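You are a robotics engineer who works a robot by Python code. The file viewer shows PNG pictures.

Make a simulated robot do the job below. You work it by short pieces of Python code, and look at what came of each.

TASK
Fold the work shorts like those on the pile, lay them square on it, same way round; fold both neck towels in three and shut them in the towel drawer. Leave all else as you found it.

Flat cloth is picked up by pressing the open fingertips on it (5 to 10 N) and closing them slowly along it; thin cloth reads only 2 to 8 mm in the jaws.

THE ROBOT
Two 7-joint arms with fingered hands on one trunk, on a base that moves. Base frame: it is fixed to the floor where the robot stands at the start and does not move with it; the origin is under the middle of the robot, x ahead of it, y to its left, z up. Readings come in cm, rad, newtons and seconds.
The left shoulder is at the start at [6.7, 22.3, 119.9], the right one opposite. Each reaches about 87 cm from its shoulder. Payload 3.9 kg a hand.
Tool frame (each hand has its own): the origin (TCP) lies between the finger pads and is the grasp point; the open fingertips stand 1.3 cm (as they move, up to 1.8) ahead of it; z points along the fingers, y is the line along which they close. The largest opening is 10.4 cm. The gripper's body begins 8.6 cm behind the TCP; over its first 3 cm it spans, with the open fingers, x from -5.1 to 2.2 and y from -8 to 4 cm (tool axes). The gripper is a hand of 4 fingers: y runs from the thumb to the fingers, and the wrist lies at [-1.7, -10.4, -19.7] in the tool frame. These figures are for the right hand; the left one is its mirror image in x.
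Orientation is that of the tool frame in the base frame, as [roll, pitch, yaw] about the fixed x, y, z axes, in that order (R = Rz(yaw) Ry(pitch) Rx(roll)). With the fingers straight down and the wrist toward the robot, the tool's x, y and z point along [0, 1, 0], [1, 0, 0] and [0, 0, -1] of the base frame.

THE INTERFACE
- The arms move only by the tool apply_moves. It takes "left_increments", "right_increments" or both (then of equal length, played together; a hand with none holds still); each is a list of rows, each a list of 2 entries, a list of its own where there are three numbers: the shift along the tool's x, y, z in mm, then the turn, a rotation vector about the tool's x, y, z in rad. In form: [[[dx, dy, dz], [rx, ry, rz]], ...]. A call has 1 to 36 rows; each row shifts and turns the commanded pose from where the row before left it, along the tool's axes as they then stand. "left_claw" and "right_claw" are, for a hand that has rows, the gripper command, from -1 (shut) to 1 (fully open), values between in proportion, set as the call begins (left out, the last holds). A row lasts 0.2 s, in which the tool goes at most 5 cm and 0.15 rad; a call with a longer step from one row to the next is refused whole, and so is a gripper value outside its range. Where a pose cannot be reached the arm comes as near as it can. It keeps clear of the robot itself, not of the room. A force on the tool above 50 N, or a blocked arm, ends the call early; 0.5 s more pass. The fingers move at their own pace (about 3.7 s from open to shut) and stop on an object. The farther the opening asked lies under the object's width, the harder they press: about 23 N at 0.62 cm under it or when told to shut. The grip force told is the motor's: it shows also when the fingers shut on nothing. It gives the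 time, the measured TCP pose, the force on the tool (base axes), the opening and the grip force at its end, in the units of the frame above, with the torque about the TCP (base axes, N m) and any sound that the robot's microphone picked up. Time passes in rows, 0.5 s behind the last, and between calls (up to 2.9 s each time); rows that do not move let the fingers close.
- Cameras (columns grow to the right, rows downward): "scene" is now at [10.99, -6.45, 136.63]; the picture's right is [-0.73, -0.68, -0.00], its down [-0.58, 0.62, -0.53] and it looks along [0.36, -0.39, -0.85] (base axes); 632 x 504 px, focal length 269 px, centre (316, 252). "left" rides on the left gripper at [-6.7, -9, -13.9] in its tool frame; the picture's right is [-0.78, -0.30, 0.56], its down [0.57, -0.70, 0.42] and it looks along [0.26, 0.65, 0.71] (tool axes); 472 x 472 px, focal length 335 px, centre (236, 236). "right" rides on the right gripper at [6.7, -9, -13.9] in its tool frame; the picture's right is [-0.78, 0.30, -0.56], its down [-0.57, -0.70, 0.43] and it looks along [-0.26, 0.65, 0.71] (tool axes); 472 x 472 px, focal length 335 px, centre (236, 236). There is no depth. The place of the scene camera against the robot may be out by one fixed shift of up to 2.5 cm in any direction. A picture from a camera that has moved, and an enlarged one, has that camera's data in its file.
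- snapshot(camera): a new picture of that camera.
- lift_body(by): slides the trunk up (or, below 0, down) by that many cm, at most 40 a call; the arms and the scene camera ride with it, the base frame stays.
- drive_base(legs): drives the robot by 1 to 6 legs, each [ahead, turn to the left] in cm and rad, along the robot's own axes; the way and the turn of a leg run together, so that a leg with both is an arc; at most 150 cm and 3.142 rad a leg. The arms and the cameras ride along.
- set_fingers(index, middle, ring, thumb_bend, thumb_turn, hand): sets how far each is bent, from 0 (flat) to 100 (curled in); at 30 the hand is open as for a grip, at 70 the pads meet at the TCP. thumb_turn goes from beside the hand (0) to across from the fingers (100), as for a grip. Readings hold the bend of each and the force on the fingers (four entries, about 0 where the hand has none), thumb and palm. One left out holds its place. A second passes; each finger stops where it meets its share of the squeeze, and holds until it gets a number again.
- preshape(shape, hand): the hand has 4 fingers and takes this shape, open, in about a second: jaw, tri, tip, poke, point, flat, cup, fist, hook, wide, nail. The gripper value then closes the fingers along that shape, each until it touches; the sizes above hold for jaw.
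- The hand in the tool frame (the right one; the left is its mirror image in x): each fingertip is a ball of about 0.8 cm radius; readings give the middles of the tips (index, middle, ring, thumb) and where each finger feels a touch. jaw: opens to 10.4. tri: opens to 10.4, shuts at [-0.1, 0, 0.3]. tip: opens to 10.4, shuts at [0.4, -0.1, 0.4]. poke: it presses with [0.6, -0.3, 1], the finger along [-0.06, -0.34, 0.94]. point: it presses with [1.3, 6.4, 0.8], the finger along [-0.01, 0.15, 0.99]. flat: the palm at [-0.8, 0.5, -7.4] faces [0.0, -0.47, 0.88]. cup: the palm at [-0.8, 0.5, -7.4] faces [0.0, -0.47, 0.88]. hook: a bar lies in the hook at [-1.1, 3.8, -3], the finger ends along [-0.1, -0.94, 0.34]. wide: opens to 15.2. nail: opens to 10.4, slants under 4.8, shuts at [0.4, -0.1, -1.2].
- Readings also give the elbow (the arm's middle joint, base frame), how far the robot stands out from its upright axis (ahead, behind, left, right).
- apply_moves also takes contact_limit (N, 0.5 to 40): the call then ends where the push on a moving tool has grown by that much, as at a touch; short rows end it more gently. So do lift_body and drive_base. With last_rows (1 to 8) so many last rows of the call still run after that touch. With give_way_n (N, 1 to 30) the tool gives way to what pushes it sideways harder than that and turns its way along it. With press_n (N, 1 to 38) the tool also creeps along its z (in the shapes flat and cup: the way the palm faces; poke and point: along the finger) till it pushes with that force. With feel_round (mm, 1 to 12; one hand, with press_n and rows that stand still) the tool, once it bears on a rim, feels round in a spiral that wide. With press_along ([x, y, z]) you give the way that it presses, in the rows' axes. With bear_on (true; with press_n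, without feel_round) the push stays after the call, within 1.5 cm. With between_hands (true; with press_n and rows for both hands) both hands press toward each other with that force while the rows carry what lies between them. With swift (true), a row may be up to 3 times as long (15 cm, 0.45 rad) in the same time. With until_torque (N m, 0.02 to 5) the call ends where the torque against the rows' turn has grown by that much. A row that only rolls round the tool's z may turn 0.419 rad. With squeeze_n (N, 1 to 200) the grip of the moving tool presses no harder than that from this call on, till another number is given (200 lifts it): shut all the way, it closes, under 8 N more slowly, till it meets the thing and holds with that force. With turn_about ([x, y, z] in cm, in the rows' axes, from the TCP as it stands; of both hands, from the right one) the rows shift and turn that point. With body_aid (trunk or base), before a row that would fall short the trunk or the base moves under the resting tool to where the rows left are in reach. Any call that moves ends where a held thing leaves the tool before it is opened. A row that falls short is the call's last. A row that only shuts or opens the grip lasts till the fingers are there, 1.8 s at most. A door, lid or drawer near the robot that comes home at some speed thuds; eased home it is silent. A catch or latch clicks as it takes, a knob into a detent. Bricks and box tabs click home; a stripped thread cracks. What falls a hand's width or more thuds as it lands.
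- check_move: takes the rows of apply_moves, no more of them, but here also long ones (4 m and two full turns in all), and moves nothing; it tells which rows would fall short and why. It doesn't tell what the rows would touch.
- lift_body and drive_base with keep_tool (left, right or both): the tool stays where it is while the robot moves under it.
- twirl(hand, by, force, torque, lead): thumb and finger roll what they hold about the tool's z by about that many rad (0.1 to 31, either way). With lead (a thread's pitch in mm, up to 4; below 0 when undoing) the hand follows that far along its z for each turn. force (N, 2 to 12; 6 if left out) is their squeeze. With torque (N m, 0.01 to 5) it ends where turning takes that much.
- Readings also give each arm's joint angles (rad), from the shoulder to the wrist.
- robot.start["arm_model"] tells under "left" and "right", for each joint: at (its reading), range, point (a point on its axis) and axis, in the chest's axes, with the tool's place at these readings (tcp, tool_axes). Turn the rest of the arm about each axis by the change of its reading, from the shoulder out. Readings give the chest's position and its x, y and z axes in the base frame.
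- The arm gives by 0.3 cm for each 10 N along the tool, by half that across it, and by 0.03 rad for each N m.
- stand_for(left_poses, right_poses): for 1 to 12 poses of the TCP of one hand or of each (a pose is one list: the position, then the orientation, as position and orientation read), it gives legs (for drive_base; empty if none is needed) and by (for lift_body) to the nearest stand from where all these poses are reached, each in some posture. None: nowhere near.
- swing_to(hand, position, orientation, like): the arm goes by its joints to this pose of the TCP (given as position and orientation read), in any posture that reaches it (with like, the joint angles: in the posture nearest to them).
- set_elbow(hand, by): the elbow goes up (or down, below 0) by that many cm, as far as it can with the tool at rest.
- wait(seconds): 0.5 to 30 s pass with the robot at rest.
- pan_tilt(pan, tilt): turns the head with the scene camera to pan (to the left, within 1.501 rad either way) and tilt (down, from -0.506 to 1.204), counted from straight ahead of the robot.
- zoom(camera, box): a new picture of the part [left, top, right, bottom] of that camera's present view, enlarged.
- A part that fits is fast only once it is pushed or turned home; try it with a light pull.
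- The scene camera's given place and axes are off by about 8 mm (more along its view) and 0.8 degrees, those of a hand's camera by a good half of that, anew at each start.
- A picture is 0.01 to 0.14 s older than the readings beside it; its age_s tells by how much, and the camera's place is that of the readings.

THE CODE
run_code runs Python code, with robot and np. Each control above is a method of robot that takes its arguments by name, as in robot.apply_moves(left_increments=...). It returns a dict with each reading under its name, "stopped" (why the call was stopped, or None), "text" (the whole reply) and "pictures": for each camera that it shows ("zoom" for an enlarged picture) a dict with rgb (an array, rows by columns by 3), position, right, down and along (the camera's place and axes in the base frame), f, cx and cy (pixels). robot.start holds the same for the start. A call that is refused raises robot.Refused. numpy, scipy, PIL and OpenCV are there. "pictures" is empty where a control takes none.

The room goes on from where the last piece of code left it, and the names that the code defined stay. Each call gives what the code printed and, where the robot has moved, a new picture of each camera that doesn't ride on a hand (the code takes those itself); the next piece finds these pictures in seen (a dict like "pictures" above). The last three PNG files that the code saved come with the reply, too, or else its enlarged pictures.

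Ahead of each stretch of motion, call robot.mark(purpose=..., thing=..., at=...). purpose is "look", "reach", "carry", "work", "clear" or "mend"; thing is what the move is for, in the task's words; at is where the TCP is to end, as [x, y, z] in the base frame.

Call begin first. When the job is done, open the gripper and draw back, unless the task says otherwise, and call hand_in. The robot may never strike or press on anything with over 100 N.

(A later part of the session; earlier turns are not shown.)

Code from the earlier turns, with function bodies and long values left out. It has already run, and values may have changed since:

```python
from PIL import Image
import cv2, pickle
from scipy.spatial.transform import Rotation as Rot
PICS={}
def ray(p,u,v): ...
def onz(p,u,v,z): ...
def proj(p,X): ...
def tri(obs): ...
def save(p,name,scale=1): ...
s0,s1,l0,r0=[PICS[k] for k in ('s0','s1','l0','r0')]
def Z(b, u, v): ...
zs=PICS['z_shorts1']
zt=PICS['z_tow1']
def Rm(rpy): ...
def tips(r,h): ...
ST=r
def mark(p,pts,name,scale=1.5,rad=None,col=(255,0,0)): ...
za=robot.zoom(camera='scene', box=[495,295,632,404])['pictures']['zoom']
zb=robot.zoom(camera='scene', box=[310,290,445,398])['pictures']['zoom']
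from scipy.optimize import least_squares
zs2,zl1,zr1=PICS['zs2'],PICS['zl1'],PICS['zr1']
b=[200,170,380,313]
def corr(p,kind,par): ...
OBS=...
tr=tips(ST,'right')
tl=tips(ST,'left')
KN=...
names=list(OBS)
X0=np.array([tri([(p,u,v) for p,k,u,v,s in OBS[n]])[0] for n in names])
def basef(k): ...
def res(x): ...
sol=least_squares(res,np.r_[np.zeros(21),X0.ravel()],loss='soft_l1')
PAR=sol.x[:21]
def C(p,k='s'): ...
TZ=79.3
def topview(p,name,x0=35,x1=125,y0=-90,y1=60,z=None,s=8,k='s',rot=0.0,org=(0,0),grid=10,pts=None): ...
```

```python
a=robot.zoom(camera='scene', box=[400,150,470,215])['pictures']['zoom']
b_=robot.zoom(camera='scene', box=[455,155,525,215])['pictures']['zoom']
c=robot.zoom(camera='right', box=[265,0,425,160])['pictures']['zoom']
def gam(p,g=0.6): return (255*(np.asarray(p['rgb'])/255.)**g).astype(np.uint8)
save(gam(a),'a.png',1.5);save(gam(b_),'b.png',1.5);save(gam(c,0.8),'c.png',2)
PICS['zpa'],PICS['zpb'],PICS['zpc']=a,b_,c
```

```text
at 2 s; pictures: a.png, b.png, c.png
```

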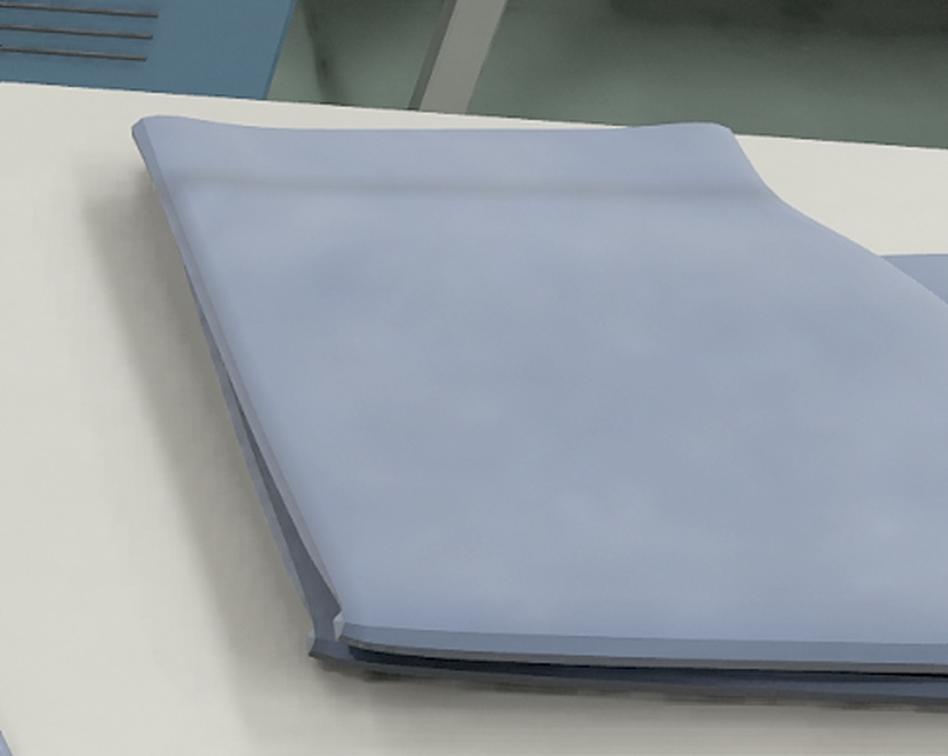

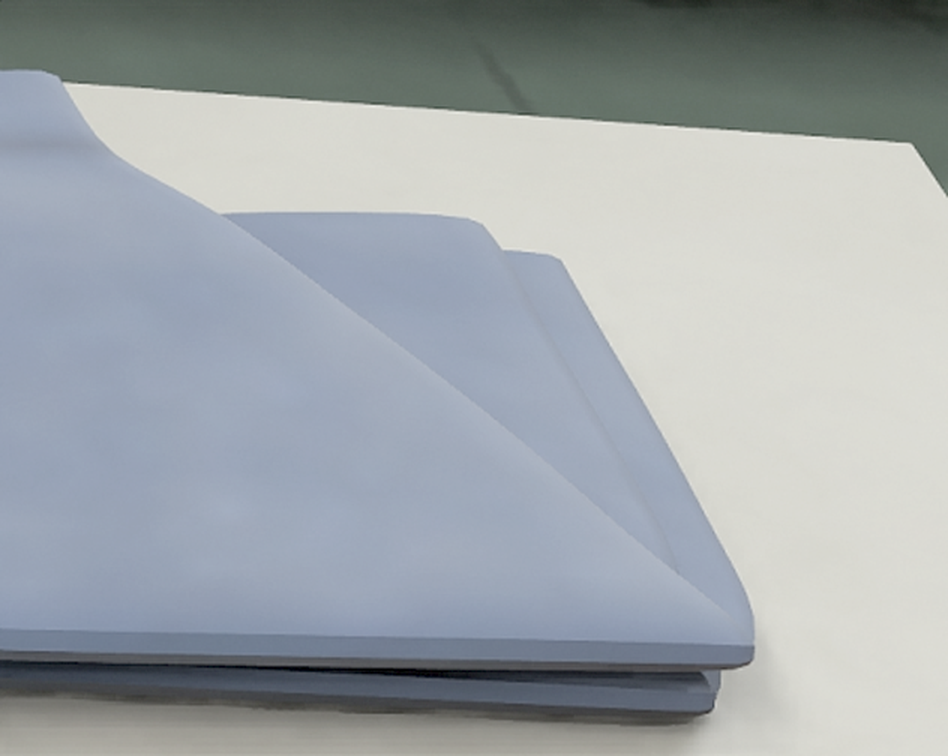

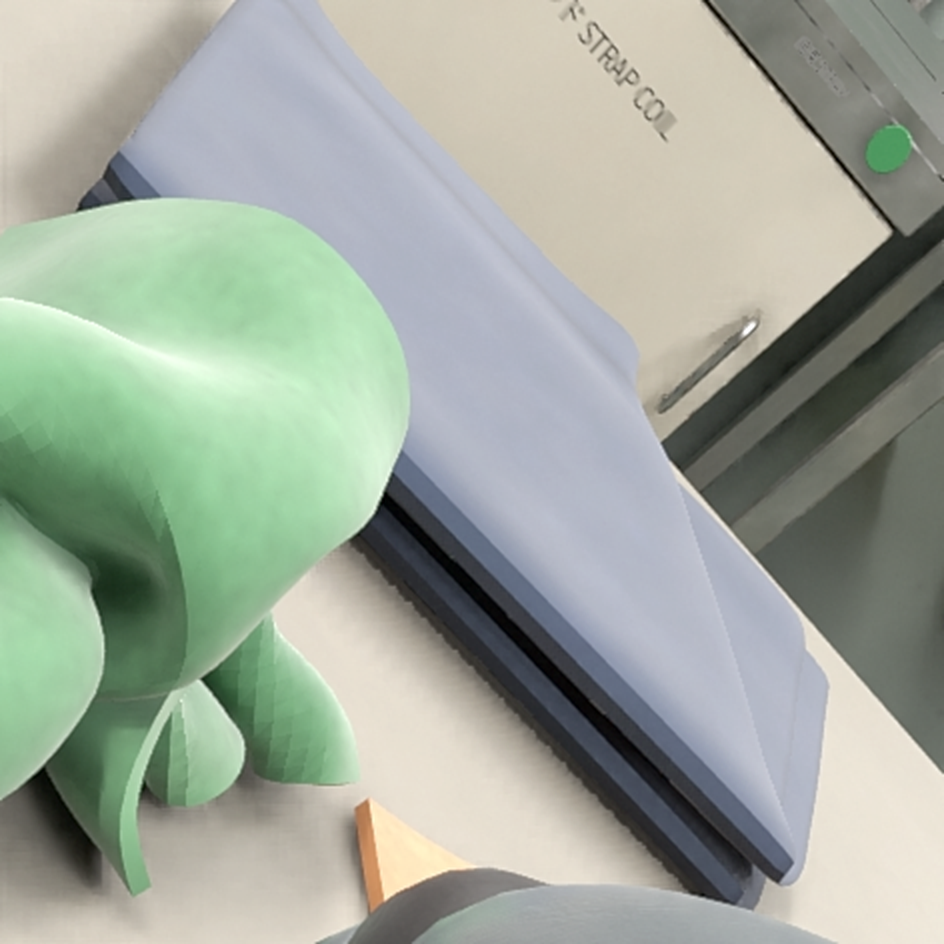

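```python
zpa,zpb,zpc=PICS['zpa'],PICS['zpb'],PICS['zpc']
b0=[140,70,360,245]
TH=np.radians(-8.3);ORG=np.array([51.1,0.0])
RT=np.array([[np.cos(TH),-np.sin(TH),0],[np.sin(TH),np.cos(TH),0],[0,0,1]])
def toT(P): return (np.array(P)-[ORG[0],ORG[1],0])@RT
def toB(P): return np.array(P,float)@RT.T+[ORG[0],ORG[1],0]
for n,o in dict(wbR=[(C(zpb),55/1.5,75/1.5),(C(zpc,'r'),318,172),(C(s0),*Z(b0,195,71))],
  wbL=[(C(zpa),140/1.5,122/1.5),(C(s0),*Z(b0,60,133))],
  NL=[(C(zpa),340/1.5,625/1.5),(C(zpc,'r'),60,76),(C(s0),*Z(b0,187,228))],
  NR=[(C(zpb),752/1.5,643/1.5),(C(zpc,'r'),397,431),(C(s0),*Z(b0,387,125))],
  NRlow=[(C(zpb),712/1.5,712/1.5),(C(zpc,'r'),372,452)],
  h1=[(C(zpb),482/1.5,222/1.5),(C(zpc,'r'),401,311),(C(s0),*Z(b0,297,65))],
  h2=[(C(zpb),560/1.5,258/1.5),(C(zpc,'r'),414,341),(C(s0),*Z(b0,316,66))]).items():
    X,e=tri(o);print(n,X,toT(X),np.round(e,2))
_=topview([s1,zs,zt,PICS['z_pile1'],zs2],'top.png',x0=-15,x1=75,y0=-85,y1=50,rot=TH,org=ORG,s=9,z=79.8)
for n,(u,v) in dict(hemLo=(53,331),hemLi=(283,360),hemRi=(342,368),hemRo=(594,394),crotch=(339,253),wL=(256,118),wR=(489,139),wL2=(249,135),wR2=(490,154),wC=(363,153)).items(): print(n,toT(onz(C(zs),u,v,80.0)))
```

```text
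wbR [109.277 -52.739  82.162] [ 65.18  -43.789  82.162] [0.18 0.16 0.15]
wbL [109.706 -33.771  82.292] [ 62.867 -24.957  82.292] [0.06 0.06]
NL [ 83.399 -33.235  82.55 ] [ 36.759 -28.225  82.55 ] [0.15 0.14 0.29]
NR [ 82.263 -60.813  82.207] [ 39.615 -55.678  82.207] [0.07 0.17 0.18]
NRlow [ 81.59  -60.502  80.498] [ 38.905 -55.467  80.498] [0.06 0.06]
h1 [101.682 -62.724  81.724] [ 59.107 -54.765  81.724] [0.07 0.23 0.18]
h2 [100.46  -64.705  81.286] [ 58.184 -56.902  81.286] [0.07 0.21 0.21]
hemLo [ 6.22  40.061 80.   ]
hemLi [ 5.669 11.423 80.   ]
hemRi [ 5.457  4.441 80.   ]
hemRo [  5.693 -23.818  80.   ]
crotch [24.408  7.926 80.   ]
wL [56.041 27.7   80.   ]
wR [ 54.787 -12.185  80.   ]
wL2 [50.759 27.533 80.   ]
wR2 [ 50.492 -12.354  80.   ]
wC [48.098  7.923 80.   ]
at 2 s; pictures: top.png
```

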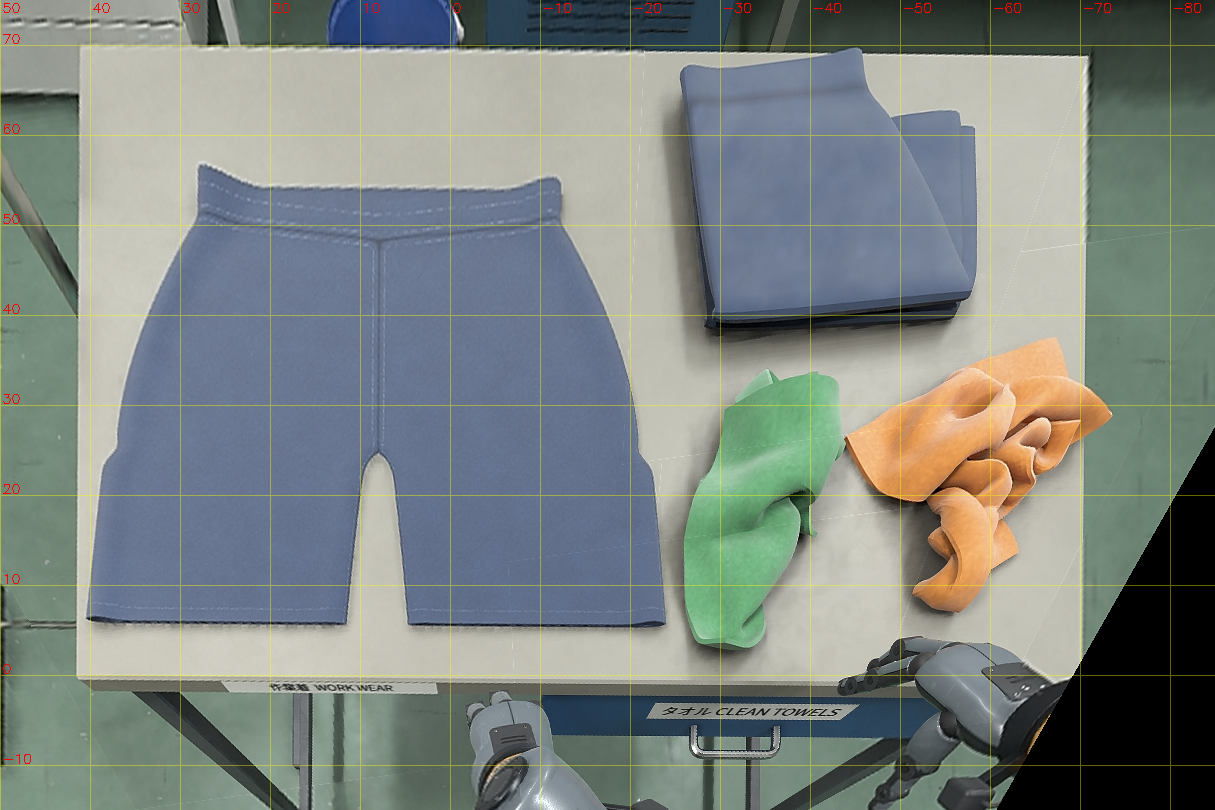

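```python
robot.mark(purpose='look',thing='floor beside the table',at=[36.5,-5.4,84])
r=robot.pan_tilt(pan=0.0,tilt=1.204)
PICS['s2']=robot.snapshot(camera='scene')['pictures']['scene']
save(PICS['s2'],'a.png',1.7)
print({k:v for k,v in PICS['s2'].items() if k!='rgb'})
r=robot.pan_tilt(pan=0.95,tilt=0.85)
PICS['s3']=robot.snapshot(camera='scene')['pictures']['scene']
save(PICS['s3'],'b.png',1.7)
print({k:v for k,v in PICS['s3'].items() if k!='rgb'})
```

```text
{'position': array([ 11.89,  -0.03, 135.15]), 'right': array([-0.001, -1.   , -0.   ]), 'down': array([-0.932,  0.001, -0.363]), 'along': array([ 0.363, -0.   , -0.932]), 'f': 269.2, 'cx': 316.0, 'cy': 252.0, 'age_s': 0.017}
{'position': array([ 10.93,   8.23, 138.16]), 'right': array([ 0.812, -0.583, -0.   ]), 'down': array([-0.438, -0.61 , -0.66 ]), 'along': array([ 0.385,  0.536, -0.751]), 'f': 269.2, 'cx': 316.0, 'cy': 252.0, 'age_s': 0.018}
at 4 s; pictures: scene, a.png, b.png
```

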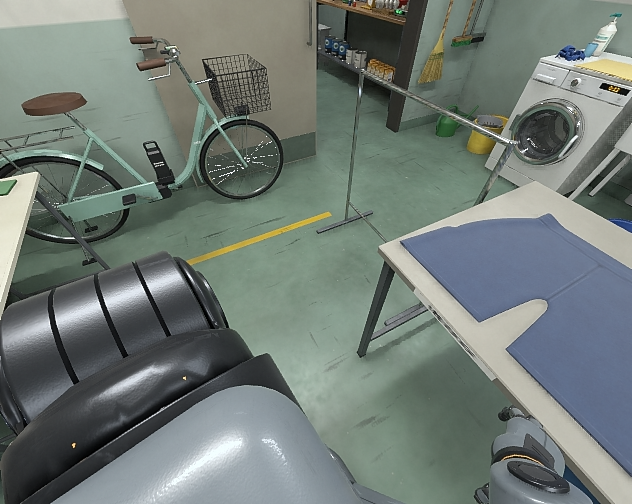

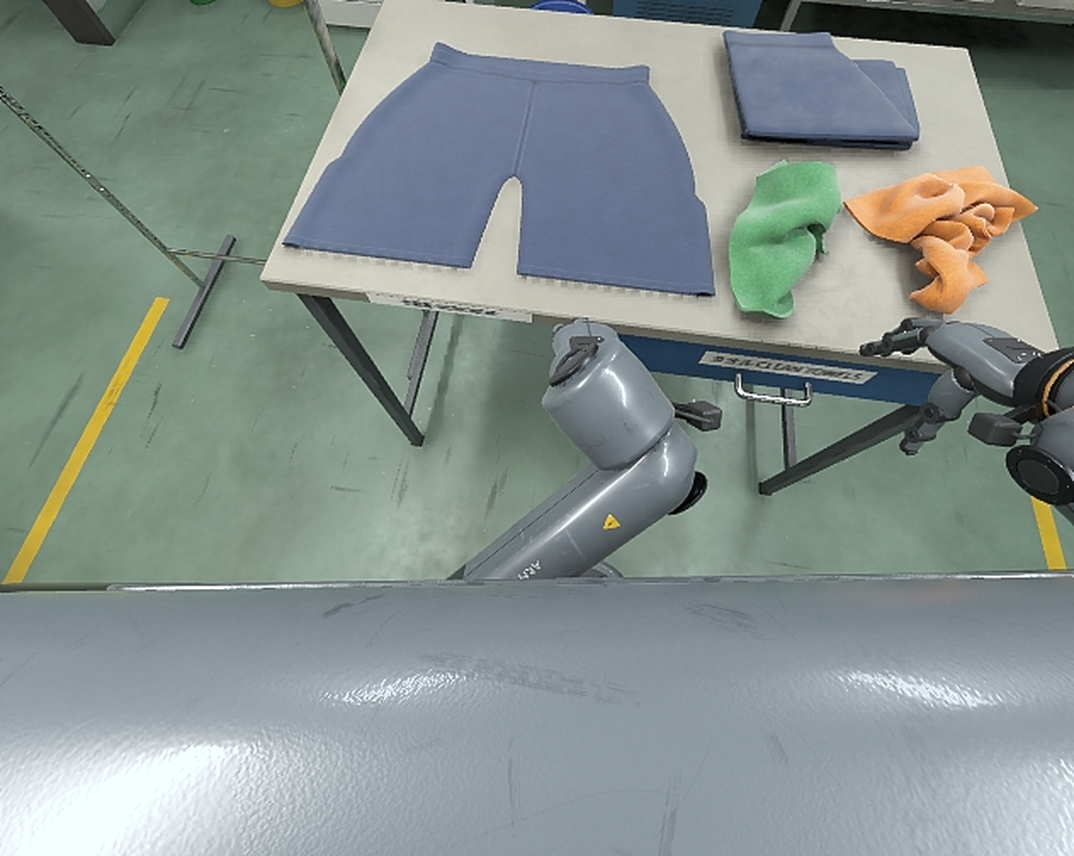

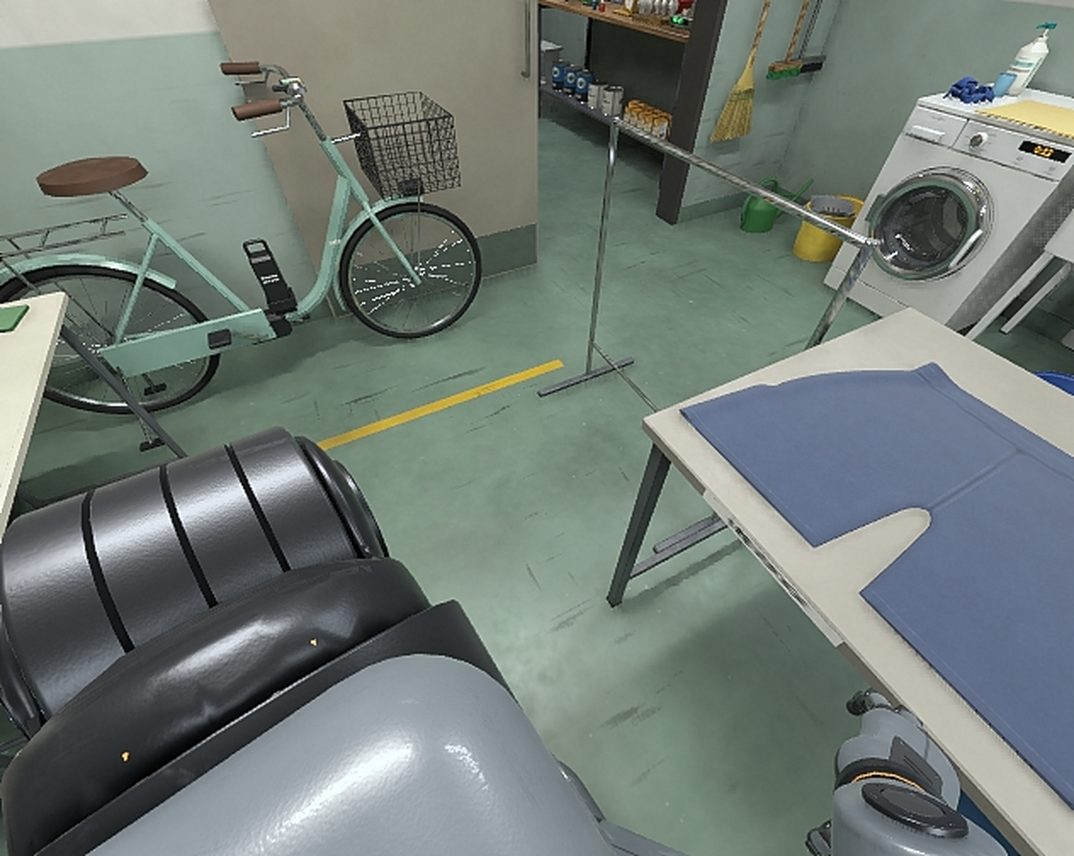

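```python
s2,s3=PICS['s2'],PICS['s3']
for n,(p,u,v,z) in dict(legNL=(s3,362,355,0),rackfootA=(s3,317,232,0),rackfootB=(s3,372,212,0),rack2=(s3,385,323,0),othertable=(s3,39,173,75),othertable2=(s3,0,305,75),basefront=(s1,320,458,25),baseL=(s1,255,500,25),baseR=(s1,390,500,25),chest=(s2,316,342,126)).items(): 
    P=onz(C(p),u,v,z);print(n,P,toT(P))
AM=robot.start['arm_model']
def fk(h,q,full=False):
    m=AM[h];R=np.eye(3);t=np.zeros(3);pts=[];axs=[]
    for i in range(7):
        p=np.array(m['point'][i]);a=np.array(m['axis'][i]);a=a/np.linalg.norm(a)
        pts.append(R@p+t);axs.append(R@a)
        th=q[i]-m['at'][i];K=np.array([[0,-a[2],a[1]],[a[2],0,-a[0]],[-a[1],a[0],0]])
        Ri=np.eye(3)+np.sin(th)*K+(1-np.cos(th))*K@K
        t=R@(p-Ri@p)+t;R=R@Ri
    P=R@np.array(m['tcp'])+t; Rt=R@np.array(m['tool_axes']).T
    return (P,Rt,np.array(pts),np.array(axs)) if full else (P,Rt)
for h in ('left','right'):
    P,Rt,pts,axs=fk(h,AM[h]['at'],True);print(h,P,'\n',Rt,'\n',Rm(ST[h+'_orientation']))
    print(np.linalg.norm(np.diff(pts,axis=0),axis=1))
    P,Rt,pts,axs=fk(h,np.zeros(7),True);print(P,'\n',Rt,'\n',pts,'\n',axs)
import inspect
print([m for m in dir(robot) if not m.startswith('_')])
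```

```text
legNL [59.999 37.003  0.   ] [ 3.465 37.901  0.   ]
rackfootA [ 93.997 121.935   0.   ] [ 24.845 126.851   0.   ]
rackfootB [141.476 114.484   0.   ] [ 72.903 126.331   0.   ]
rack2 [82.052 42.532  0.   ] [24.489 46.554  0.   ]
othertable [-23.348 156.509  75.   ] [-96.262 144.123  75.   ]
othertable2 [-33.984  87.344  75.   ] [-96.802  74.146  75.   ]
basefront [23.283  0.312 25.   ] [-27.571  -3.707  25.   ]
baseL [13.224 20.34  25.   ] [-40.415  14.659  25.   ]
baseR [ 12.926 -20.86   25.   ] [-34.763 -26.152  25.   ]
chest [ 12.866   1.215 126.   ] [-38.009  -4.317 126.   ]
left [ 36.52  -5.37 -35.8 ] 
 [[ 0.006  1.     0.   ]
 [ 1.    -0.006  0.005]
 [ 0.005  0.    -1.   ]] 
 [[ 0.005  1.    -0.001]
 [ 1.    -0.005  0.005]
 [ 0.005 -0.001 -1.   ]]
[ 6.957  8.676 20.467 11.314 23.973  5.498]
[  3.523  26.786 -84.984] 
 [[-0.     0.799 -0.602]
 [ 1.    -0.    -0.   ]
 [-0.    -0.602 -0.799]] 
 [[  6.99   15.37    0.   ]
 [  6.992  22.327   0.009]
 [  6.995  22.323  -8.667]
 [  9.975  22.319 -28.916]
 [  6.999  22.316 -39.831]
 [  7.005  28.468 -63.002]
 [  7.008  28.465 -68.5  ]] 
 [[ 0.    -0.955 -0.295]
 [ 1.    -0.     0.   ]
 [-0.     0.     1.   ]
 [-0.    -1.     0.   ]
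 [-0.     0.     1.   ]
 [-0.    -1.     0.   ]
 [-0.     0.     1.   ]]
right [ 34.   -38.65 -32.36] 
 [[-0.     1.     0.001]
 [ 1.     0.     0.007]
 [ 0.007  0.001 -1.   ]] 
 [[-0.     1.     0.001]
 [ 1.     0.     0.007]
 [ 0.007  0.001 -1.   ]]
[ 6.95   8.671 20.461 11.312 23.974  5.498]
[  3.506 -26.773 -84.964] 
 [[-0.     0.799 -0.602]
 [ 1.    -0.    -0.   ]
 [-0.    -0.602 -0.799]] 
 [[  6.99  -15.34    0.01 ]
 [  6.998 -22.29    0.013]
 [  6.995 -22.286  -8.658]
 [  9.971 -22.298 -28.902]
 [  6.99  -22.294 -39.814]
 [  6.989 -28.451 -62.984]
 [  6.989 -28.444 -68.482]] 
 [[ 0.    -0.955  0.296]
 [-1.    -0.    -0.   ]
 [-0.    -0.    -1.   ]
 [ 0.    -1.     0.   ]
 [-0.     0.    -1.   ]
 [ 0.    -1.     0.   ]
 [ 0.    -0.    -1.   ]]
['Refused', 'start']
at 4 s; pictures: none, as the robot has not moved
```

```python
def Rz(a): return Rot.from_euler('z',a).as_matrix()
RDOWN=np.array([[0,1,0],[1,0,0],[0,0,-1.]])
def ori(yaw=0,fwd=0,side=0):
    """tool orientation in table frame: fingers down, closing axis (thumb->fingers) at yaw deg from X; fwd: fingers tilt toward tool y; side: fingers tilt toward tool +x (left)"""
    return Rz(np.radians(yaw))@RDOWN@Rot.from_euler('x',-np.radians(fwd)).as_matrix()@Rot.from_euler('y',np.radians(side)).as_matrix()
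print(ori(0,30,0)[:,2],ori(0,0,30)[:,2])
LIM={h:np.array(AM[h]['range']) for h in AM}
def ik(h,P,R,q0,it=60,qpref=None):
    q=np.array(q0,float);lo,hi=LIM[h][:,0]+.04,LIM[h][:,1]-.04
    for i in range(it):
        p,Rt,pts,axs=fk(h,q,True)
        e=np.r_[(P-p)/30,Rot.from_matrix(R@Rt.T).as_rotvec()]
        if np.linalg.norm(e)<1e-3 and (qpref is None or i>8): break
        J=np.vstack([np.cross(axs,p-pts).T/30,axs.T])
        n=np.linalg.norm(e); e2=e*min(1,0.5/n)
        w=np.ones(7)
        for _ in range(2):
            Jw=J*w; Ji=Jw.T@np.linalg.inv(Jw@Jw.T+1e-3*np.eye(6)); dq=Ji@e2
            if qpref is not None and i<it-15: dq+=w*((np.eye(7)-Ji@Jw)@(0.15*(qpref-q)))
            bad=((q+dq<lo)|(q+dq>hi))&(w>0)
            if not bad.any(): break
            w[bad]=0
        q=np.clip(q+dq,lo,hi)
    p,Rt=fk(h,q)
    return q,np.linalg.norm(P-p)+20*np.linalg.norm(Rot.from_matrix(R@Rt.T).as_rotvec())
def segd(a,b,c,d):
    t=np.linspace(0,1,9)[:,None];A=a+(b-a)*t;B=c+(d-c)*t
    return np.sqrt(((A[:,None]-B[None])**2).sum(-1).min())
def caps(h,q):
    p,R,pts,ax=fk(h,q,True);m=1 if h=='right' else -1
    palm=p+R@[-1.2*m,-1.5,-9];cam=p+R@[7.2*m,-10.5,-15.5]
    return [(pts[1],pts[3],6.5),(pts[3],pts[4],6),(pts[4],pts[5],5),(pts[5],pts[6],5.5),(pts[6],palm,4.5),(palm,p+R@[-1.2*m,3,-2],3),(cam,cam,3)]
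def torso_d(cs):
    d=99
    for a,b,r in cs[1:]:
        for t in np.linspace(0,1,5):
            x=a+(b-a)*t; v=np.maximum(np.abs(x-[0,0,-25])-[13,14,35],0); d=min(d,np.linalg.norm(v)-r)
    return d
def arm_d(c1,c2): return min(segd(a,b,c,d)-r-s for a,b,r in c1 for c,d,s in c2)
rng=np.random.default_rng(0)
def sols(h,P,R,n=10):
    out=[]
    for i in range(n):
        q0=np.array([rng.uniform(-.3,1.8),rng.uniform(0,1.2),rng.uniform(-1.3,1.3),rng.uniform(.5,2),rng.uniform(-1.5,1.5),rng.uniform(-1.3,.5),rng.uniform(-1.5,1.5)])
        q,e=ik(h,P,R,q0,40)
        if e<0.2: out.append(q)
    return out
def inchest(stand,P,R):
    X,Y,hd,z=stand;Rb=Rz(np.radians(hd));return Rb.T@(np.array(P,float)-[X,Y,z]),Rb.T@R
def pair(stand,PL,RL,PR,RR,n=10):
    a=sols('left',*inchest(stand,PL,RL),n);b=sols('right',*inchest(stand,PR,RR),n)
    if not a or not b: return (len(a),len(b),None)
    ca=[caps('left',q) for q in a];cb=[caps('right',q) for q in b]
    def low(cs): return min(min(x[2],y[2])-r for x,y,r in cs[:4])+stand[3]-TZ
    best=max((min(arm_d(x,y),torso_d(x),torso_d(y),low(x),low(y)),arm_d(x,y),torso_d(x),torso_d(y),low(x),low(y)) for x in ca for y in cb)
    return (len(a),len(b),np.round(best,1))
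import time;t=time.time()
W0=[51,25.5,80.5];H0=[10,37.3,80.5];W1=[51,-9.7,82];H1=[10,-21.5,82]
for st in [(-30,58,-75,118),(-28,52,-60,115),(-24,45,-50,115),(-22,35,-40,118),(-22,30,-30,122),(-22,25,-20,125)]:
    print(st,'start',pair(st,W0,ori(-15),H0,ori(0)),'end',pair(st,W1,ori(-30,15),H1,ori(-40,15)))
print(time.time()-t)
```

```text
[ 0.5    0.    -0.866] [ 0.     0.5   -0.866]
(-30, 58, -75, 118) start (8, 6, array([10.4, 14.4, 30.1, 10.4, 11. , 11. ])) end (0, 0, None)
(-28, 52, -60, 115) start (9, 7, array([ 6.4, 13.5, 28.7,  6.4, 11. , 11. ])) end (0, 9, None)
(-24, 45, -50, 115) start (10, 6, array([ 1.4, 10.9, 27.6,  1.4, 11. ,  7.2])) end (0, 8, None)
(-22, 35, -40, 118) start (10, 8, array([-6. ,  9.7, 28.7, -6. , 11. ,  9.1])) end (0, 9, None)
(-22, 30, -30, 122) start (9, 7, array([-2.2, 12.1, 26.9, -2.2, 11. ,  9. ])) end (0, 9, None)
(-22, 25, -20, 125) start (9, 6, array([-0.6, 13.8, 24.7, -0.6, 11. , 11. ])) end (0, 9, None)
2.222752332687378
at 4 s; pictures: none, as the robot has not moved
```

```python
t=time.time()
for hd,X in [(-90,-27),(-80,-30),(-70,-31)]:
  for Y in (48,54,60,66):
    for z in (112,):
        st=(X,Y,hd,z); print(st,'start',pair(st,W0,ori(-15),H0,ori(0),8),pair(st,W0,ori(-15),H0,ori(-25),8))
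for hd,X in [(-90,-27),(-80,-25),(-70,-22),(-60,-21)]:
  for Y in (36,30,24,18):
    for z in (112,):
        st=(X,Y,hd,z); print(st,'end',pair(st,W1,ori(-25,10),H1,ori(-30,10),8),pair(st,W1,ori(-10,0,15),H1,ori(-15,0,15),8))
print(time.time()-t)
```

```text
(-27, 48, -90, 112) start (8, 5, array([ 1.4,  2.1, 26. ,  1.4, 11. , 11. ])) (8, 0, None)
(-27, 54, -90, 112) start (7, 5, array([ 5.6,  6.2, 27.7,  5.6, 11. , 11. ])) (8, 5, array([ 2.8,  2.8, 29.6,  3.8, 11. , 11. ]))
(-27, 60, -90, 112) start (8, 5, array([ 8.4, 10.1, 31. ,  8.4, 11. , 11. ])) (8, 4, array([ 4.3,  7.4, 26.3,  4.3, 11. ,  9.9]))
(-27, 66, -90, 112) start (6, 5, array([11. , 12.1, 31.2, 12.1, 11. , 11. ])) (8, 8, array([ 9.3,  9.3, 30.3,  9.6, 11. , 11. ]))
(-30, 48, -80, 112) start (8, 6, array([ 4.8,  5.8, 27.2,  4.8, 11. , 11. ])) (8, 0, None)
(-30, 54, -80, 112) start (7, 3, array([ 7.7,  7.7, 30.7,  8.1, 11. , 11. ])) (6, 7, array([ 4.6,  5. , 30.9,  4.6, 11. , 11. ]))
(-30, 60, -80, 112) start (7, 5, array([11. , 11.2, 29.7, 11.4, 11. , 11. ])) (7, 7, array([-2.6, -2.6, 22.4,  4.9,  7.2,  6.8]))
(-30, 66, -80, 112) start (7, 7, array([11. , 11. , 28.3, 11.8, 11. , 11. ])) (8, 3, array([-0.7, -0.7, 22.7,  3.4,  9. ,  5.7]))
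(-31, 48, -70, 112) start (8, 6, array([ 5.3,  6.5, 30.9,  5.3, 11. ,  7.7])) (8, 5, array([ 4.8,  4.8, 29.2,  5.2, 11. , 11. ]))
(-31, 54, -70, 112) start (7, 6, array([10.1, 10.4, 28.4, 10.1, 11. , 11. ])) (8, 6, array([ 2.5,  2.5, 27.3,  9.1, 11. , 11. ]))
(-31, 60, -70, 112) start (8, 6, array([11. , 12. , 29.3, 12.2, 11. , 11. ])) (8, 6, array([ 8.7,  8.7, 29.2, 12.1, 11. , 11. ]))
(-31, 66, -70, 112) start (8, 5, array([11. , 13.6, 26.8, 16.1, 11. , 11. ])) (8, 5, array([ 9.5,  9.7, 27.5, 11.6, 11. ,  9.5]))
(-27, 36, -90, 112) end (8, 0, None) (7, 0, None)
(-27, 30, -90, 112) end (7, 7, array([11. , 23.9, 29. , 13.2, 11. , 11. ])) (8, 0, None)
(-27, 24, -90, 112) end (7, 6, array([11. , 22.8, 27.6, 12.4, 11. , 11. ])) (7, 5, array([11.5, 21.3, 27.9, 11.6, 11.6, 11.5]))
(-27, 18, -90, 112) end (8, 5, array([11. , 19. , 27.3, 15.6, 11. , 11. ])) (8, 7, array([11.5, 22.2, 29.8, 15.1, 12.4, 11.5]))
(-25, 36, -80, 112) end (8, 8, array([ 9.9,  9.9, 21.4, 12.8, 11. , 11. ])) (7, 0, None)
(-25, 30, -80, 112) end (8, 6, array([ 8.4, 23.9, 28.4, 10.6, 11. ,  8.4])) (7, 8, array([11.5, 23.2, 27.6, 13.1, 12.4, 11.5]))
(-25, 24, -80, 112) end (8, 7, array([11. , 23.9, 31.3, 14.9, 11. , 11. ])) (8, 5, array([11.5, 23.2, 28.4, 17.2, 12.4, 11.5]))
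(-25, 18, -80, 112) end (8, 5, array([11. , 21.2, 30.5, 16.9, 11. , 11. ])) (7, 6, array([11.5, 23.2, 29.5, 18.7, 12.4, 11.5]))
(-22, 36, -70, 112) end (8, 5, array([11. , 12. , 19.2, 18.1, 11. , 11. ])) (8, 8, array([11.5, 23.2, 24.9, 20.2, 12.4, 11.5]))
(-22, 30, -70, 112) end (8, 8, array([10.2, 23.9, 28.7, 17.4, 11. , 10.2])) (8, 7, array([11.5, 23.2, 25. , 21.2, 12.4, 11.5]))
(-22, 24, -70, 112) end (8, 6, array([11. , 23.9, 30.7, 18. , 11. , 11. ])) (8, 8, array([11.5, 23.2, 28.9, 19.5, 12.4, 11.5]))
(-22, 18, -70, 112) end (8, 7, array([11. , 23.3, 31.4, 16.5, 11. , 11. ])) (7, 8, array([ 6.5,  7.6, 12. , 12.7,  6.5, 11.5]))
(-21, 36, -60, 112) end (8, 7, array([11. , 12. , 15. , 24.1, 11. , 11. ])) (7, 8, array([11.5, 23.2, 20.8, 21.9, 12.4, 11.5]))
(-21, 30, -60, 112) end (7, 6, array([ 5.2, 23.9, 25.6, 15. , 11. ,  5.2])) (8, 8, array([11.5, 23.2, 21.9, 24.4, 12.4, 11.5]))
(-21, 24, -60, 112) end (7, 7, array([ 7.2, 23.9, 27.2, 15.5, 11. ,  7.2])) (8, 8, array([11.5, 23.2, 25.5, 22.2, 12.4, 11.5]))
(-21, 18, -60, 112) end (7, 7, array([ 7.6, 23.9, 29.9, 13.9, 11. ,  7.6])) (8, 8, array([ 7.4,  7.4, 12.1, 20.1,  9.7, 11.5]))
9.677779197692871
at 4 s; pictures: none, as the robot has not moved
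```

```python
robot.mark(purpose='look',thing='floor to the right and behind',at=[36.5,-5.4,84])
r=robot.pan_tilt(pan=-1.5,tilt=0.55)
PICS['s4']=robot.snapshot(camera='scene')['pictures']['scene']
save(PICS['s4'],'a.png',1.7)
print({k:v for k,v in PICS['s4'].items() if k!='rgb'})
```

```text
{'position': array([  5.88, -12.  , 141.51]), 'right': array([-0.997, -0.073,  0.   ]), 'down': array([-0.038,  0.521, -0.853]), 'along': array([ 0.062, -0.85 , -0.523]), 'f': 269.2, 'cx': 316.0, 'cy': 252.0, 'age_s': 0.023}
at 7 s; pictures: scene, a.png
```

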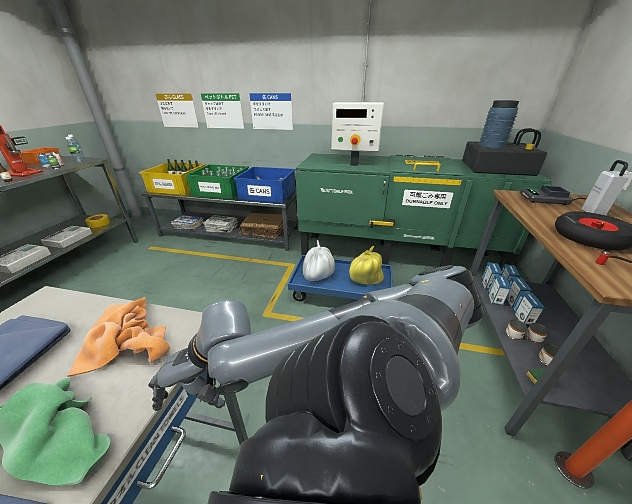

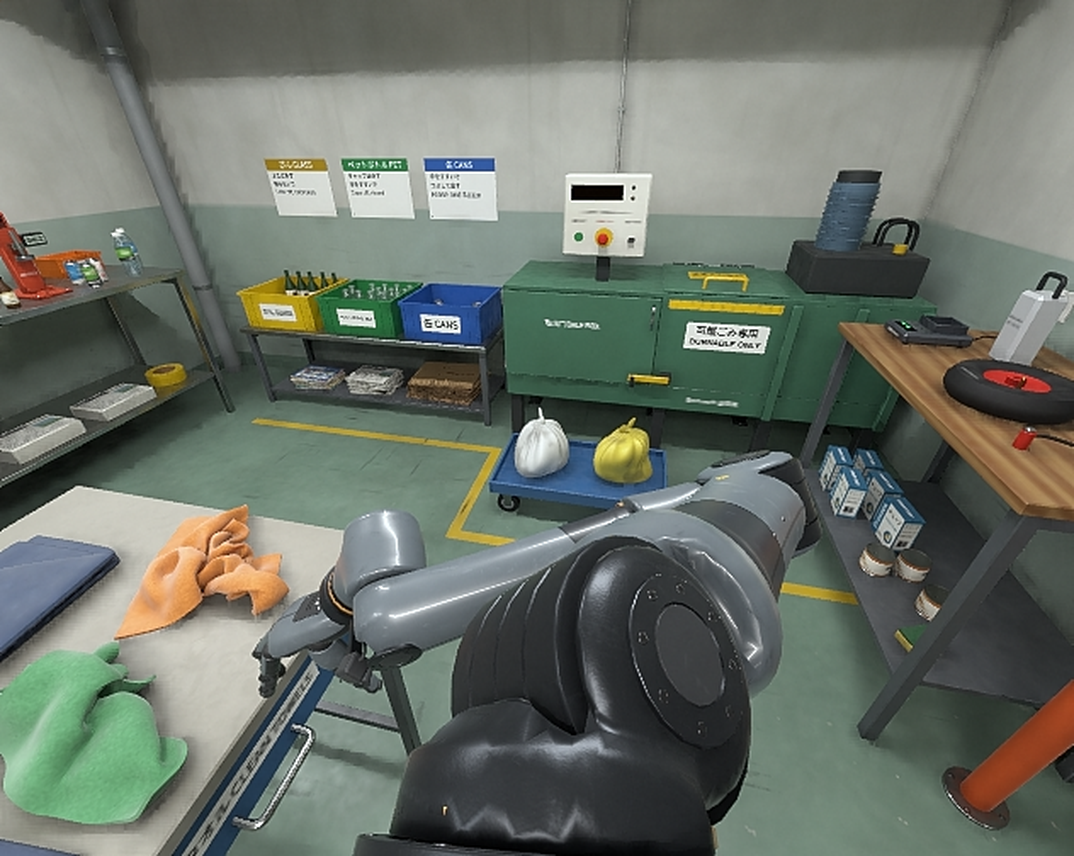

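```python
s4=PICS['s4']
for n,(p,u,v,z) in dict(benchleg=(s4,510,433,0),benchtop=(s4,601,300,85),bollard=(s4,574,468,0),cart=(s4,297,299,0)).items(): 
    P=onz(C(p),u,v,z);print(n,P,toT(P),np.hypot(*P[:2]))
def standT(r):
    P=toT(r['chest position']);ax=np.array(r['chest axes'][0]);return np.array([P[0],P[1],np.degrees(np.arctan2(ax[1],ax[0])-TH),P[2]])
print(standT(r))
def simlegs(st,legs,n=12):
    x,y,h=st[0],st[1],np.radians(st[2]);out=[]
    for a,t in legs:
        for i in range(n):
            d=t/n;ch=a/n*(np.sinc(d/2/np.pi));x+=ch*np.cos(h+d/2);y+=ch*np.sin(h+d/2);h+=d;out.append((x,y,np.degrees(h)))
    return np.array(out)
def turn_arc(st,goal,back=False):
    d=np.array(goal[:2])-st[:2];L=np.hypot(*d);b=np.arctan2(d[1],d[0])+(np.pi if back else 0)
    wrap=lambda a:(a+np.pi)%(2*np.pi)-np.pi
    half=wrap(np.radians(goal[2])-b);h0=b-half
    return [[0.0,float(wrap(h0-np.radians(st[2])))],[float((-1 if back else 1)*L/np.sinc(half/np.pi)),float(2*half)]]
legs=turn_arc(standT(r),(-31,56,-82),True);print(legs);print(simlegs(standT(r),legs,6))
def pB(P,R): return list(map(float,toB(P)))+list(map(float,Rot.from_matrix(RT@R).as_euler('xyz')))
print(robot.stand_for(left_poses=[pB(W0,ori(-15))],right_poses=[pB(H0,ori(0))]))
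```

```text
benchleg [-79.762 -80.346   0.   ] [-117.892  -98.395    0.   ] 113.21407684942946
benchtop [-74.267 -77.51   85.   ] [-112.864  -94.796   85.   ] 107.34672839351508
bollard [-99.611 -67.906   0.   ] [-139.329  -88.951    0.   ] 120.55502471149119
cart [  32.889 -168.027    0.   ] [   6.235 -168.896    0.   ] 171.2152391062164
[-50.57   -7.408   8.3   119.83 ]
[[0.0, -2.454018758451692], [-68.53947736684498, 0.8779864439008129]]
[[ -50.57    -7.408  -15.134]
 [ -50.57    -7.408  -38.568]
 [ -50.57    -7.408  -62.002]
 [ -50.57    -7.408  -85.437]
 [ -50.57    -7.408 -108.871]
 [ -50.57    -7.408 -132.305]
 [ -43.526    1.572 -123.921]
 [ -37.866   11.483 -115.537]
 [ -33.712   22.113 -107.152]
 [ -31.153   33.235  -98.768]
 [ -30.242   44.612  -90.384]
 [ -31.      56.     -82.   ]]
{'stopped': None, 'text': 'legs: [[0.0, 0.644], [37.5, 0.0], [0.0, -1.168]]\nby: -30.0', 'legs': [[0.0, 0.644], [37.5, 0.0], [0.0, -1.168]], 'by': -30.0, 'pictures': {}}
at 7 s; pictures: scene
```

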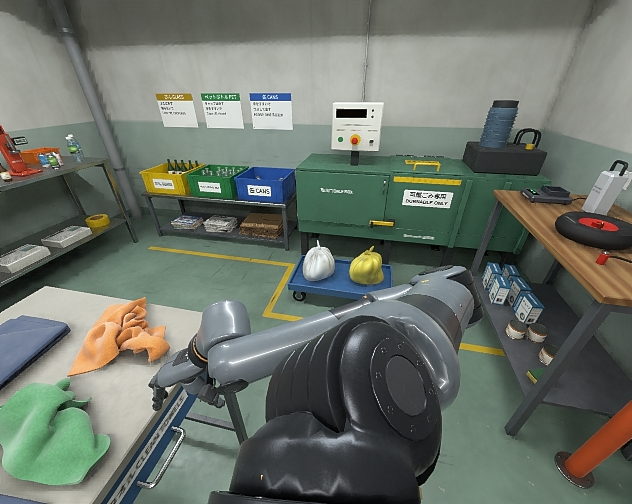

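```python
def poseT(r,h): return toT(r[h+'_position']), RT.T@Rm(r[h+'_orientation'])
def rep(r,hands=('left','right')):
    print('t',r['clock'],'stopped:',r['stopped'],'stand',standT(r))
    for h in hands:
        P,R=poseT(r,h)
        print(' ',h,'P',P.round(2),'z',R[:,2].round(2),'y',R[:,1].round(2),'F',np.round(np.array(r[h+'_wrist_force'])@RT,1),'w',r[h+'_grip_width'],'gf',r[h+'_grip_force'],'ff',r[h+'_finger forces'])
        print('      q',r[h+'_joint angles'],'elbow',toT(r[h+'_elbow']).round(1))
    known=('clock','left_','right_','trunk travel','robot x','stands out','chest ','head pan')
    for l in r['text'].split('\n'):
        if not l.startswith(known): print('  >',l)
legs=turn_arc(standT(r),(-31.5,57,-82),True);print(legs)
robot.mark(purpose='reach',thing='work shorts',at=list(map(float,toB(W0))))
ST=robot.drive_base(legs=legs);rep(ST)
ST=robot.pan_tilt(pan=0.95,tilt=0.8)
PICS['s5']=robot.snapshot(camera='scene')['pictures']['scene']
print(ST['robot x, y, heading'],ST['chest position'])
_=topview(PICS['s5'],'top.png',x0=-15,x1=75,y0=-85,y1=50,rot=TH,org=ORG,s=9,z=79.8)
```

```text
[[0.0, -2.4310122132282146], [-69.26205868020358, 0.8549798986773354]]
t 17.2 stopped: None stand [-31.175  56.865 -81.207 119.83 ]
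  left P [-30.92  19.98  84.03] z [ 0.  0. -1.] y [ 0.15 -0.99 -0.  ] F [-0.   0.2  0.1] w 10.36 gf 0.0 ff [0.0, 0.1, 0.0, 0.0, 0.0, 0.0]
      q [-0.148, -0.002, -1.07, 2.021, -0.654, -1.55, 0.867] elbow [-11.2  55.8  91. ]
  right P [-64.18  17.36  87.43] z [ 0.01  0.   -1.  ] y [ 0.15 -0.99 -0.  ] F [ 0.  -0.2  0.3] w 10.36 gf 0.1 ff [0.0, 0.0, 0.1, 0.1, 0.0, 0.0]
      q [-0.942, 0.958, 0.304, 2.515, 0.639, -0.85, 0.463] elbow [-76.6  61.1 111.4]
  > cut short: leg 2
[28.43, 60.98, -1.563] [28.47, 60.8, 119.83]
at 20 s; pictures: scene, top.png
```

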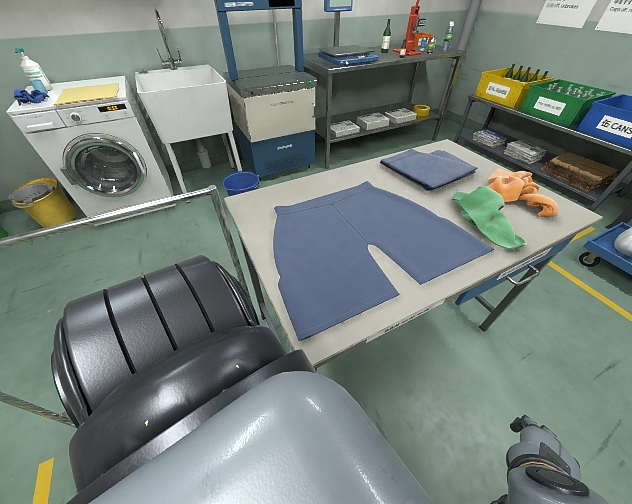

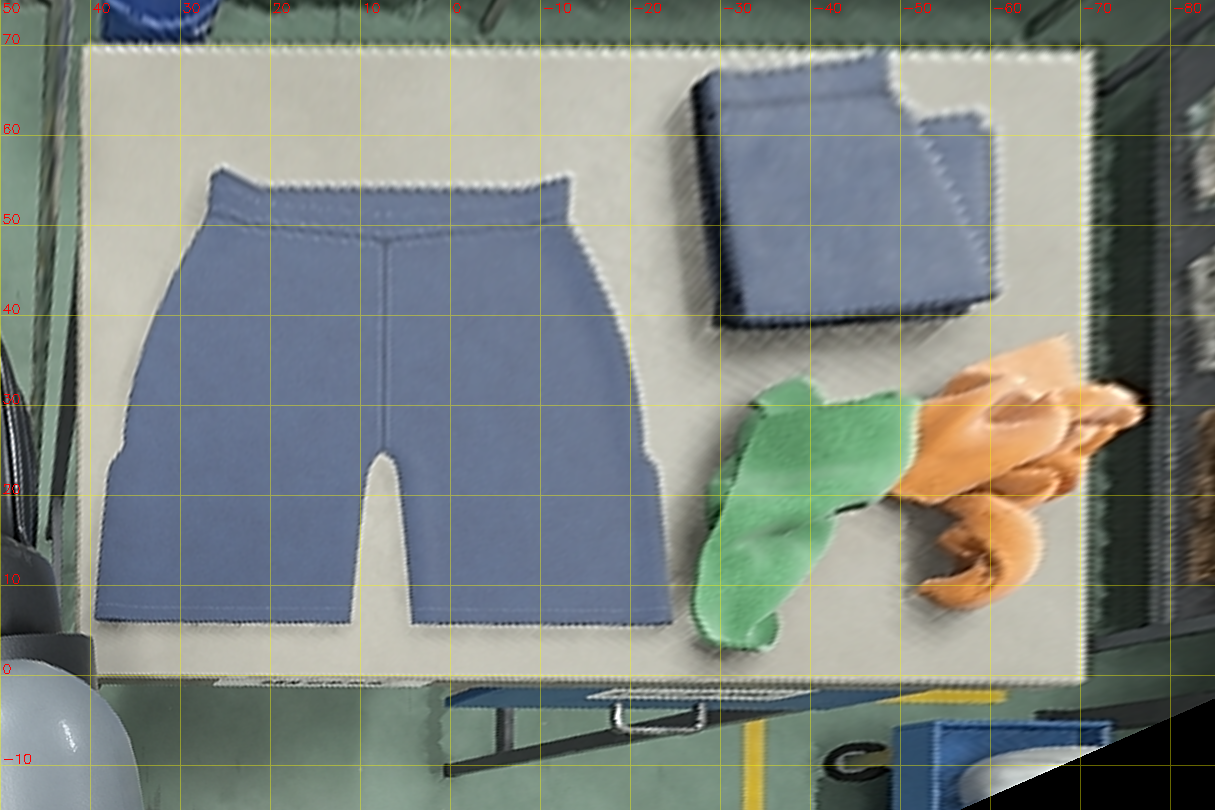

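```python
from scipy.interpolate import PchipInterpolator, CubicSpline
from scipy.spatial.transform import RotationSpline, Slerp
def curve(P0,R0,wps,ts=None):
    Ps=np.array([P0]+[w[0] for w in wps],float);Rs=[R0]
    for w in wps: Rs.append(Rs[-1] if w[1] is None else w[1])
    Rs=Rot.from_matrix(np.array(Rs))
    if ts is None:
        d=np.maximum(np.linalg.norm(np.diff(Ps,axis=0),axis=1),25*(Rs[:-1].inv()*Rs[1:]).magnitude())+1e-6
        ts=np.r_[0,np.cumsum(d)]/d.sum()
    fp=PchipInterpolator(ts,Ps,axis=0);fr=Slerp(ts,Rs)
    return lambda s:(fp(s),fr(np.clip(s,0,1)).as_matrix())
def ease(n,a=0.18):
    t=(np.arange(n)+.5)/n;v=np.minimum(1,np.minimum(t,1-t)/a+0.25) if a else np.ones(n);return np.r_[0,np.cumsum(v)]/v.sum()
def torows(P,R):
    return [[list(map(float,10*R[i].T@(P[i+1]-P[i]))),list(map(float,Rot.from_matrix(R[i].T@R[i+1]).as_rotvec()))] for i in range(len(P)-1)]
def plan(L=None,R=None,step=4.0,rstep=0.13,ts=None,n=None,a=0.18,r=None):
    r=ST if r is None else r
    cs={h:curve(*poseT(r,h),w,ts) for h,w in (('left',L),('right',R)) if w}
    for m in ([n] if n else range(1,80)):
        s=ease(m,a);tr={h:c(s) for h,c in cs.items()};rows={h:torows(*tr[h]) for h in cs}
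        if all(np.linalg.norm(x[0])<=step*10 and np.linalg.norm(x[1])<=rstep for h in rows for x in rows[h]): break
    return {h+'_increments':rows[h] for h in rows},tr
def chk(kw):
    c=robot.check_move(**kw);print('check:',c['text']);return c
def simulate(tr,r=None,stand=None,verbose=True):
    r=ST if r is None else r
    st=standT(r) if stand is None else stand
    q={h:np.array(r[h+'_joint angles']) for h in ('left','right')};n=len(next(iter(tr.values()))[0]);log=[]
    for i in range(1,n):
        e={}
        for h in tr: q[h],e[h]=ik(h,*inchest(st,tr[h][0][i],tr[h][1][i]),q[h],25)
        cl,cr=caps('left',q['left']),caps('right',q['right'])
        log.append([max(e.values()),arm_d(cl,cr),torso_d(cl),torso_d(cr)])
    log=np.array(log)
    if verbose: print('ik err',log[:,0].max().round(2),'arm-arm',log[:,1].min().round(1),'torso L,R',log[:,2].min().round(1),log[:,3].min().round(1),q)
    return log,q
def claw(w): return float(np.clip(2*w/10.4-1,-1,1))
print('rack post top',toT(tri([(C(s1),205,127),(C(PICS['s5']),213,189),(C(s3),516,145)])[0]))
kw,tr=plan(L=[([-5,17,93],ori(-60)),([25,21,93],ori(-32)),([48.5,25.8,87],ori(-15))],
           R=[([-43,14,92],ori(-55)),([-14,24,92],ori(-25)),([11.6,37,87],ori(-4))],ts=[0,.33,.68,1])
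print(len(kw['left_increments']));log,q=simulate(tr);print(log.round(1).T);chk(kw)
```

```text
rack post top [48.779 44.621 97.004]
27
ik err 51.33 arm-arm 13.9 torso L,R -6.0 9.4 {'left': array([ 0.215,  0.578,  0.679,  1.331,  0.013, -1.29 ,  0.485]), 'right': array([-1.099,  2.462,  1.078,  2.473,  0.382, -0.349,  1.402])}
[[ 0.6  0.7  1.   1.3  1.5  1.7 19.5 14.2  1.1  0.   0.   0.   2.5  6.2 10.  13.9 17.7 21.3 24.9 28.7 32.5 36.5 40.5 44.4 47.6 49.9 51.3]
 [13.9 14.4 15.1 16.  17.  17.9 17.6 18.6 20.7 21.6 22.6 22.5 23.8 25.8 27.6 27.1 26.6 26.1 25.6 25.1 24.7 24.4 24.1 23.9 23.7 23.6 23.5]
 [-6.  -6.  -6.  -6.  -6.  -5.1 -3.8 -2.4 -0.9  0.4  1.8  3.2  4.6  5.8  6.8  7.9  9.1 10.3 11.6 12.8 14.  15.1 16.3 17.4 18.3 19.  19.5]
 [17.7 17.3 16.9 16.3 15.6 14.9 16.5 15.8 13.1 12.2 12.  11.7 11.  11.2 11.2 11.2 11.2 11.  10.9 10.7 10.5 10.2 10.   9.7  9.6  9.4  9.4]]
check: right hand would fall short: row 5, 7, 14, 15, 16, 17, 18, 19, 20, 21, 22, 23, 24, 25, 26, 27 (row 5: joint 1, 4 at its end (1 is at the shoulder); short by 1.9 cm and 0.035 rad; the last pose is in reach with the trunk moved by -5.0 cm; with body_aid the robot looks for a place from which the rows are in reach)
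left fingertips at the last pose, as now bent (base frame): [[107.8, 15.1, 86.7], [108.8, 17.2, 86.6], [109.7, 19.4, 87.0], [97.3, 20.9, 86.9]]
right fingertips at the last pose, as now bent (base frame): [[73.9, 34.9, 86.6], [73.5, 32.6, 86.5], [73.0, 30.3, 86.9], [62.0, 36.2, 86.8]]
at 20 s; pictures: scene
```

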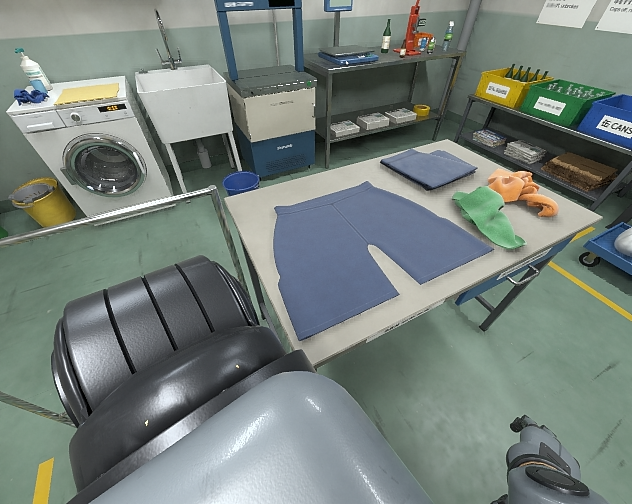

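```python
def short(c): return c['text'].split('\n')[0][:260]
for yaw in (-4,-20,15):
  for via in ([([-50,2,92],ori(-65)),([-15,12,92],ori(-30))],[([-52,-2,95],ori(-70)),([-10,5,95],ori(-30))],[([-48,8,88],ori(-50)),([-15,18,90],ori(-15))]):
    kw,tr=plan(L=[([-5,17,93],ori(-60)),([25,21,93],ori(-32)),([48.5,25.8,87],ori(-15))],
           R=via+[([11.6,37,87],ori(yaw))],ts=[0,.3,.68,1])
    print(yaw,via[0][0],len(kw['left_increments']),short(robot.check_move(**kw)))
st=standT(ST)
S=sols('right',*inchest(st,[11.6,37,80.5],ori(-4)),30)
for q in S:
    cs=caps('right',q);print(q.round(2),'torso',round(torso_d(cs),1),'elbow',fk('right',q,True)[2][3].round(0))
```

```text
-4 [-50, 2, 92] 35 right hand would fall short: row 35 (row 35: the arm would meet the robot's body; short by 0.9 cm and 0.017 rad; the last pose is in reach with the trunk moved by -5.0 cm; with body_aid the robot looks for a place from which the rows are in reach)
Traceback (most recent call last):
  File "code20", line 7, in <module>
    print(yaw,via[0][0],len(kw['left_increments']),short(robot.check_move(**kw)))
                                                         ~~~~~~~~~~~~~~~~^^^^^^
Refused: the rows must be a list of 1 to 36 entries
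at 20 s; pictures: scene
```

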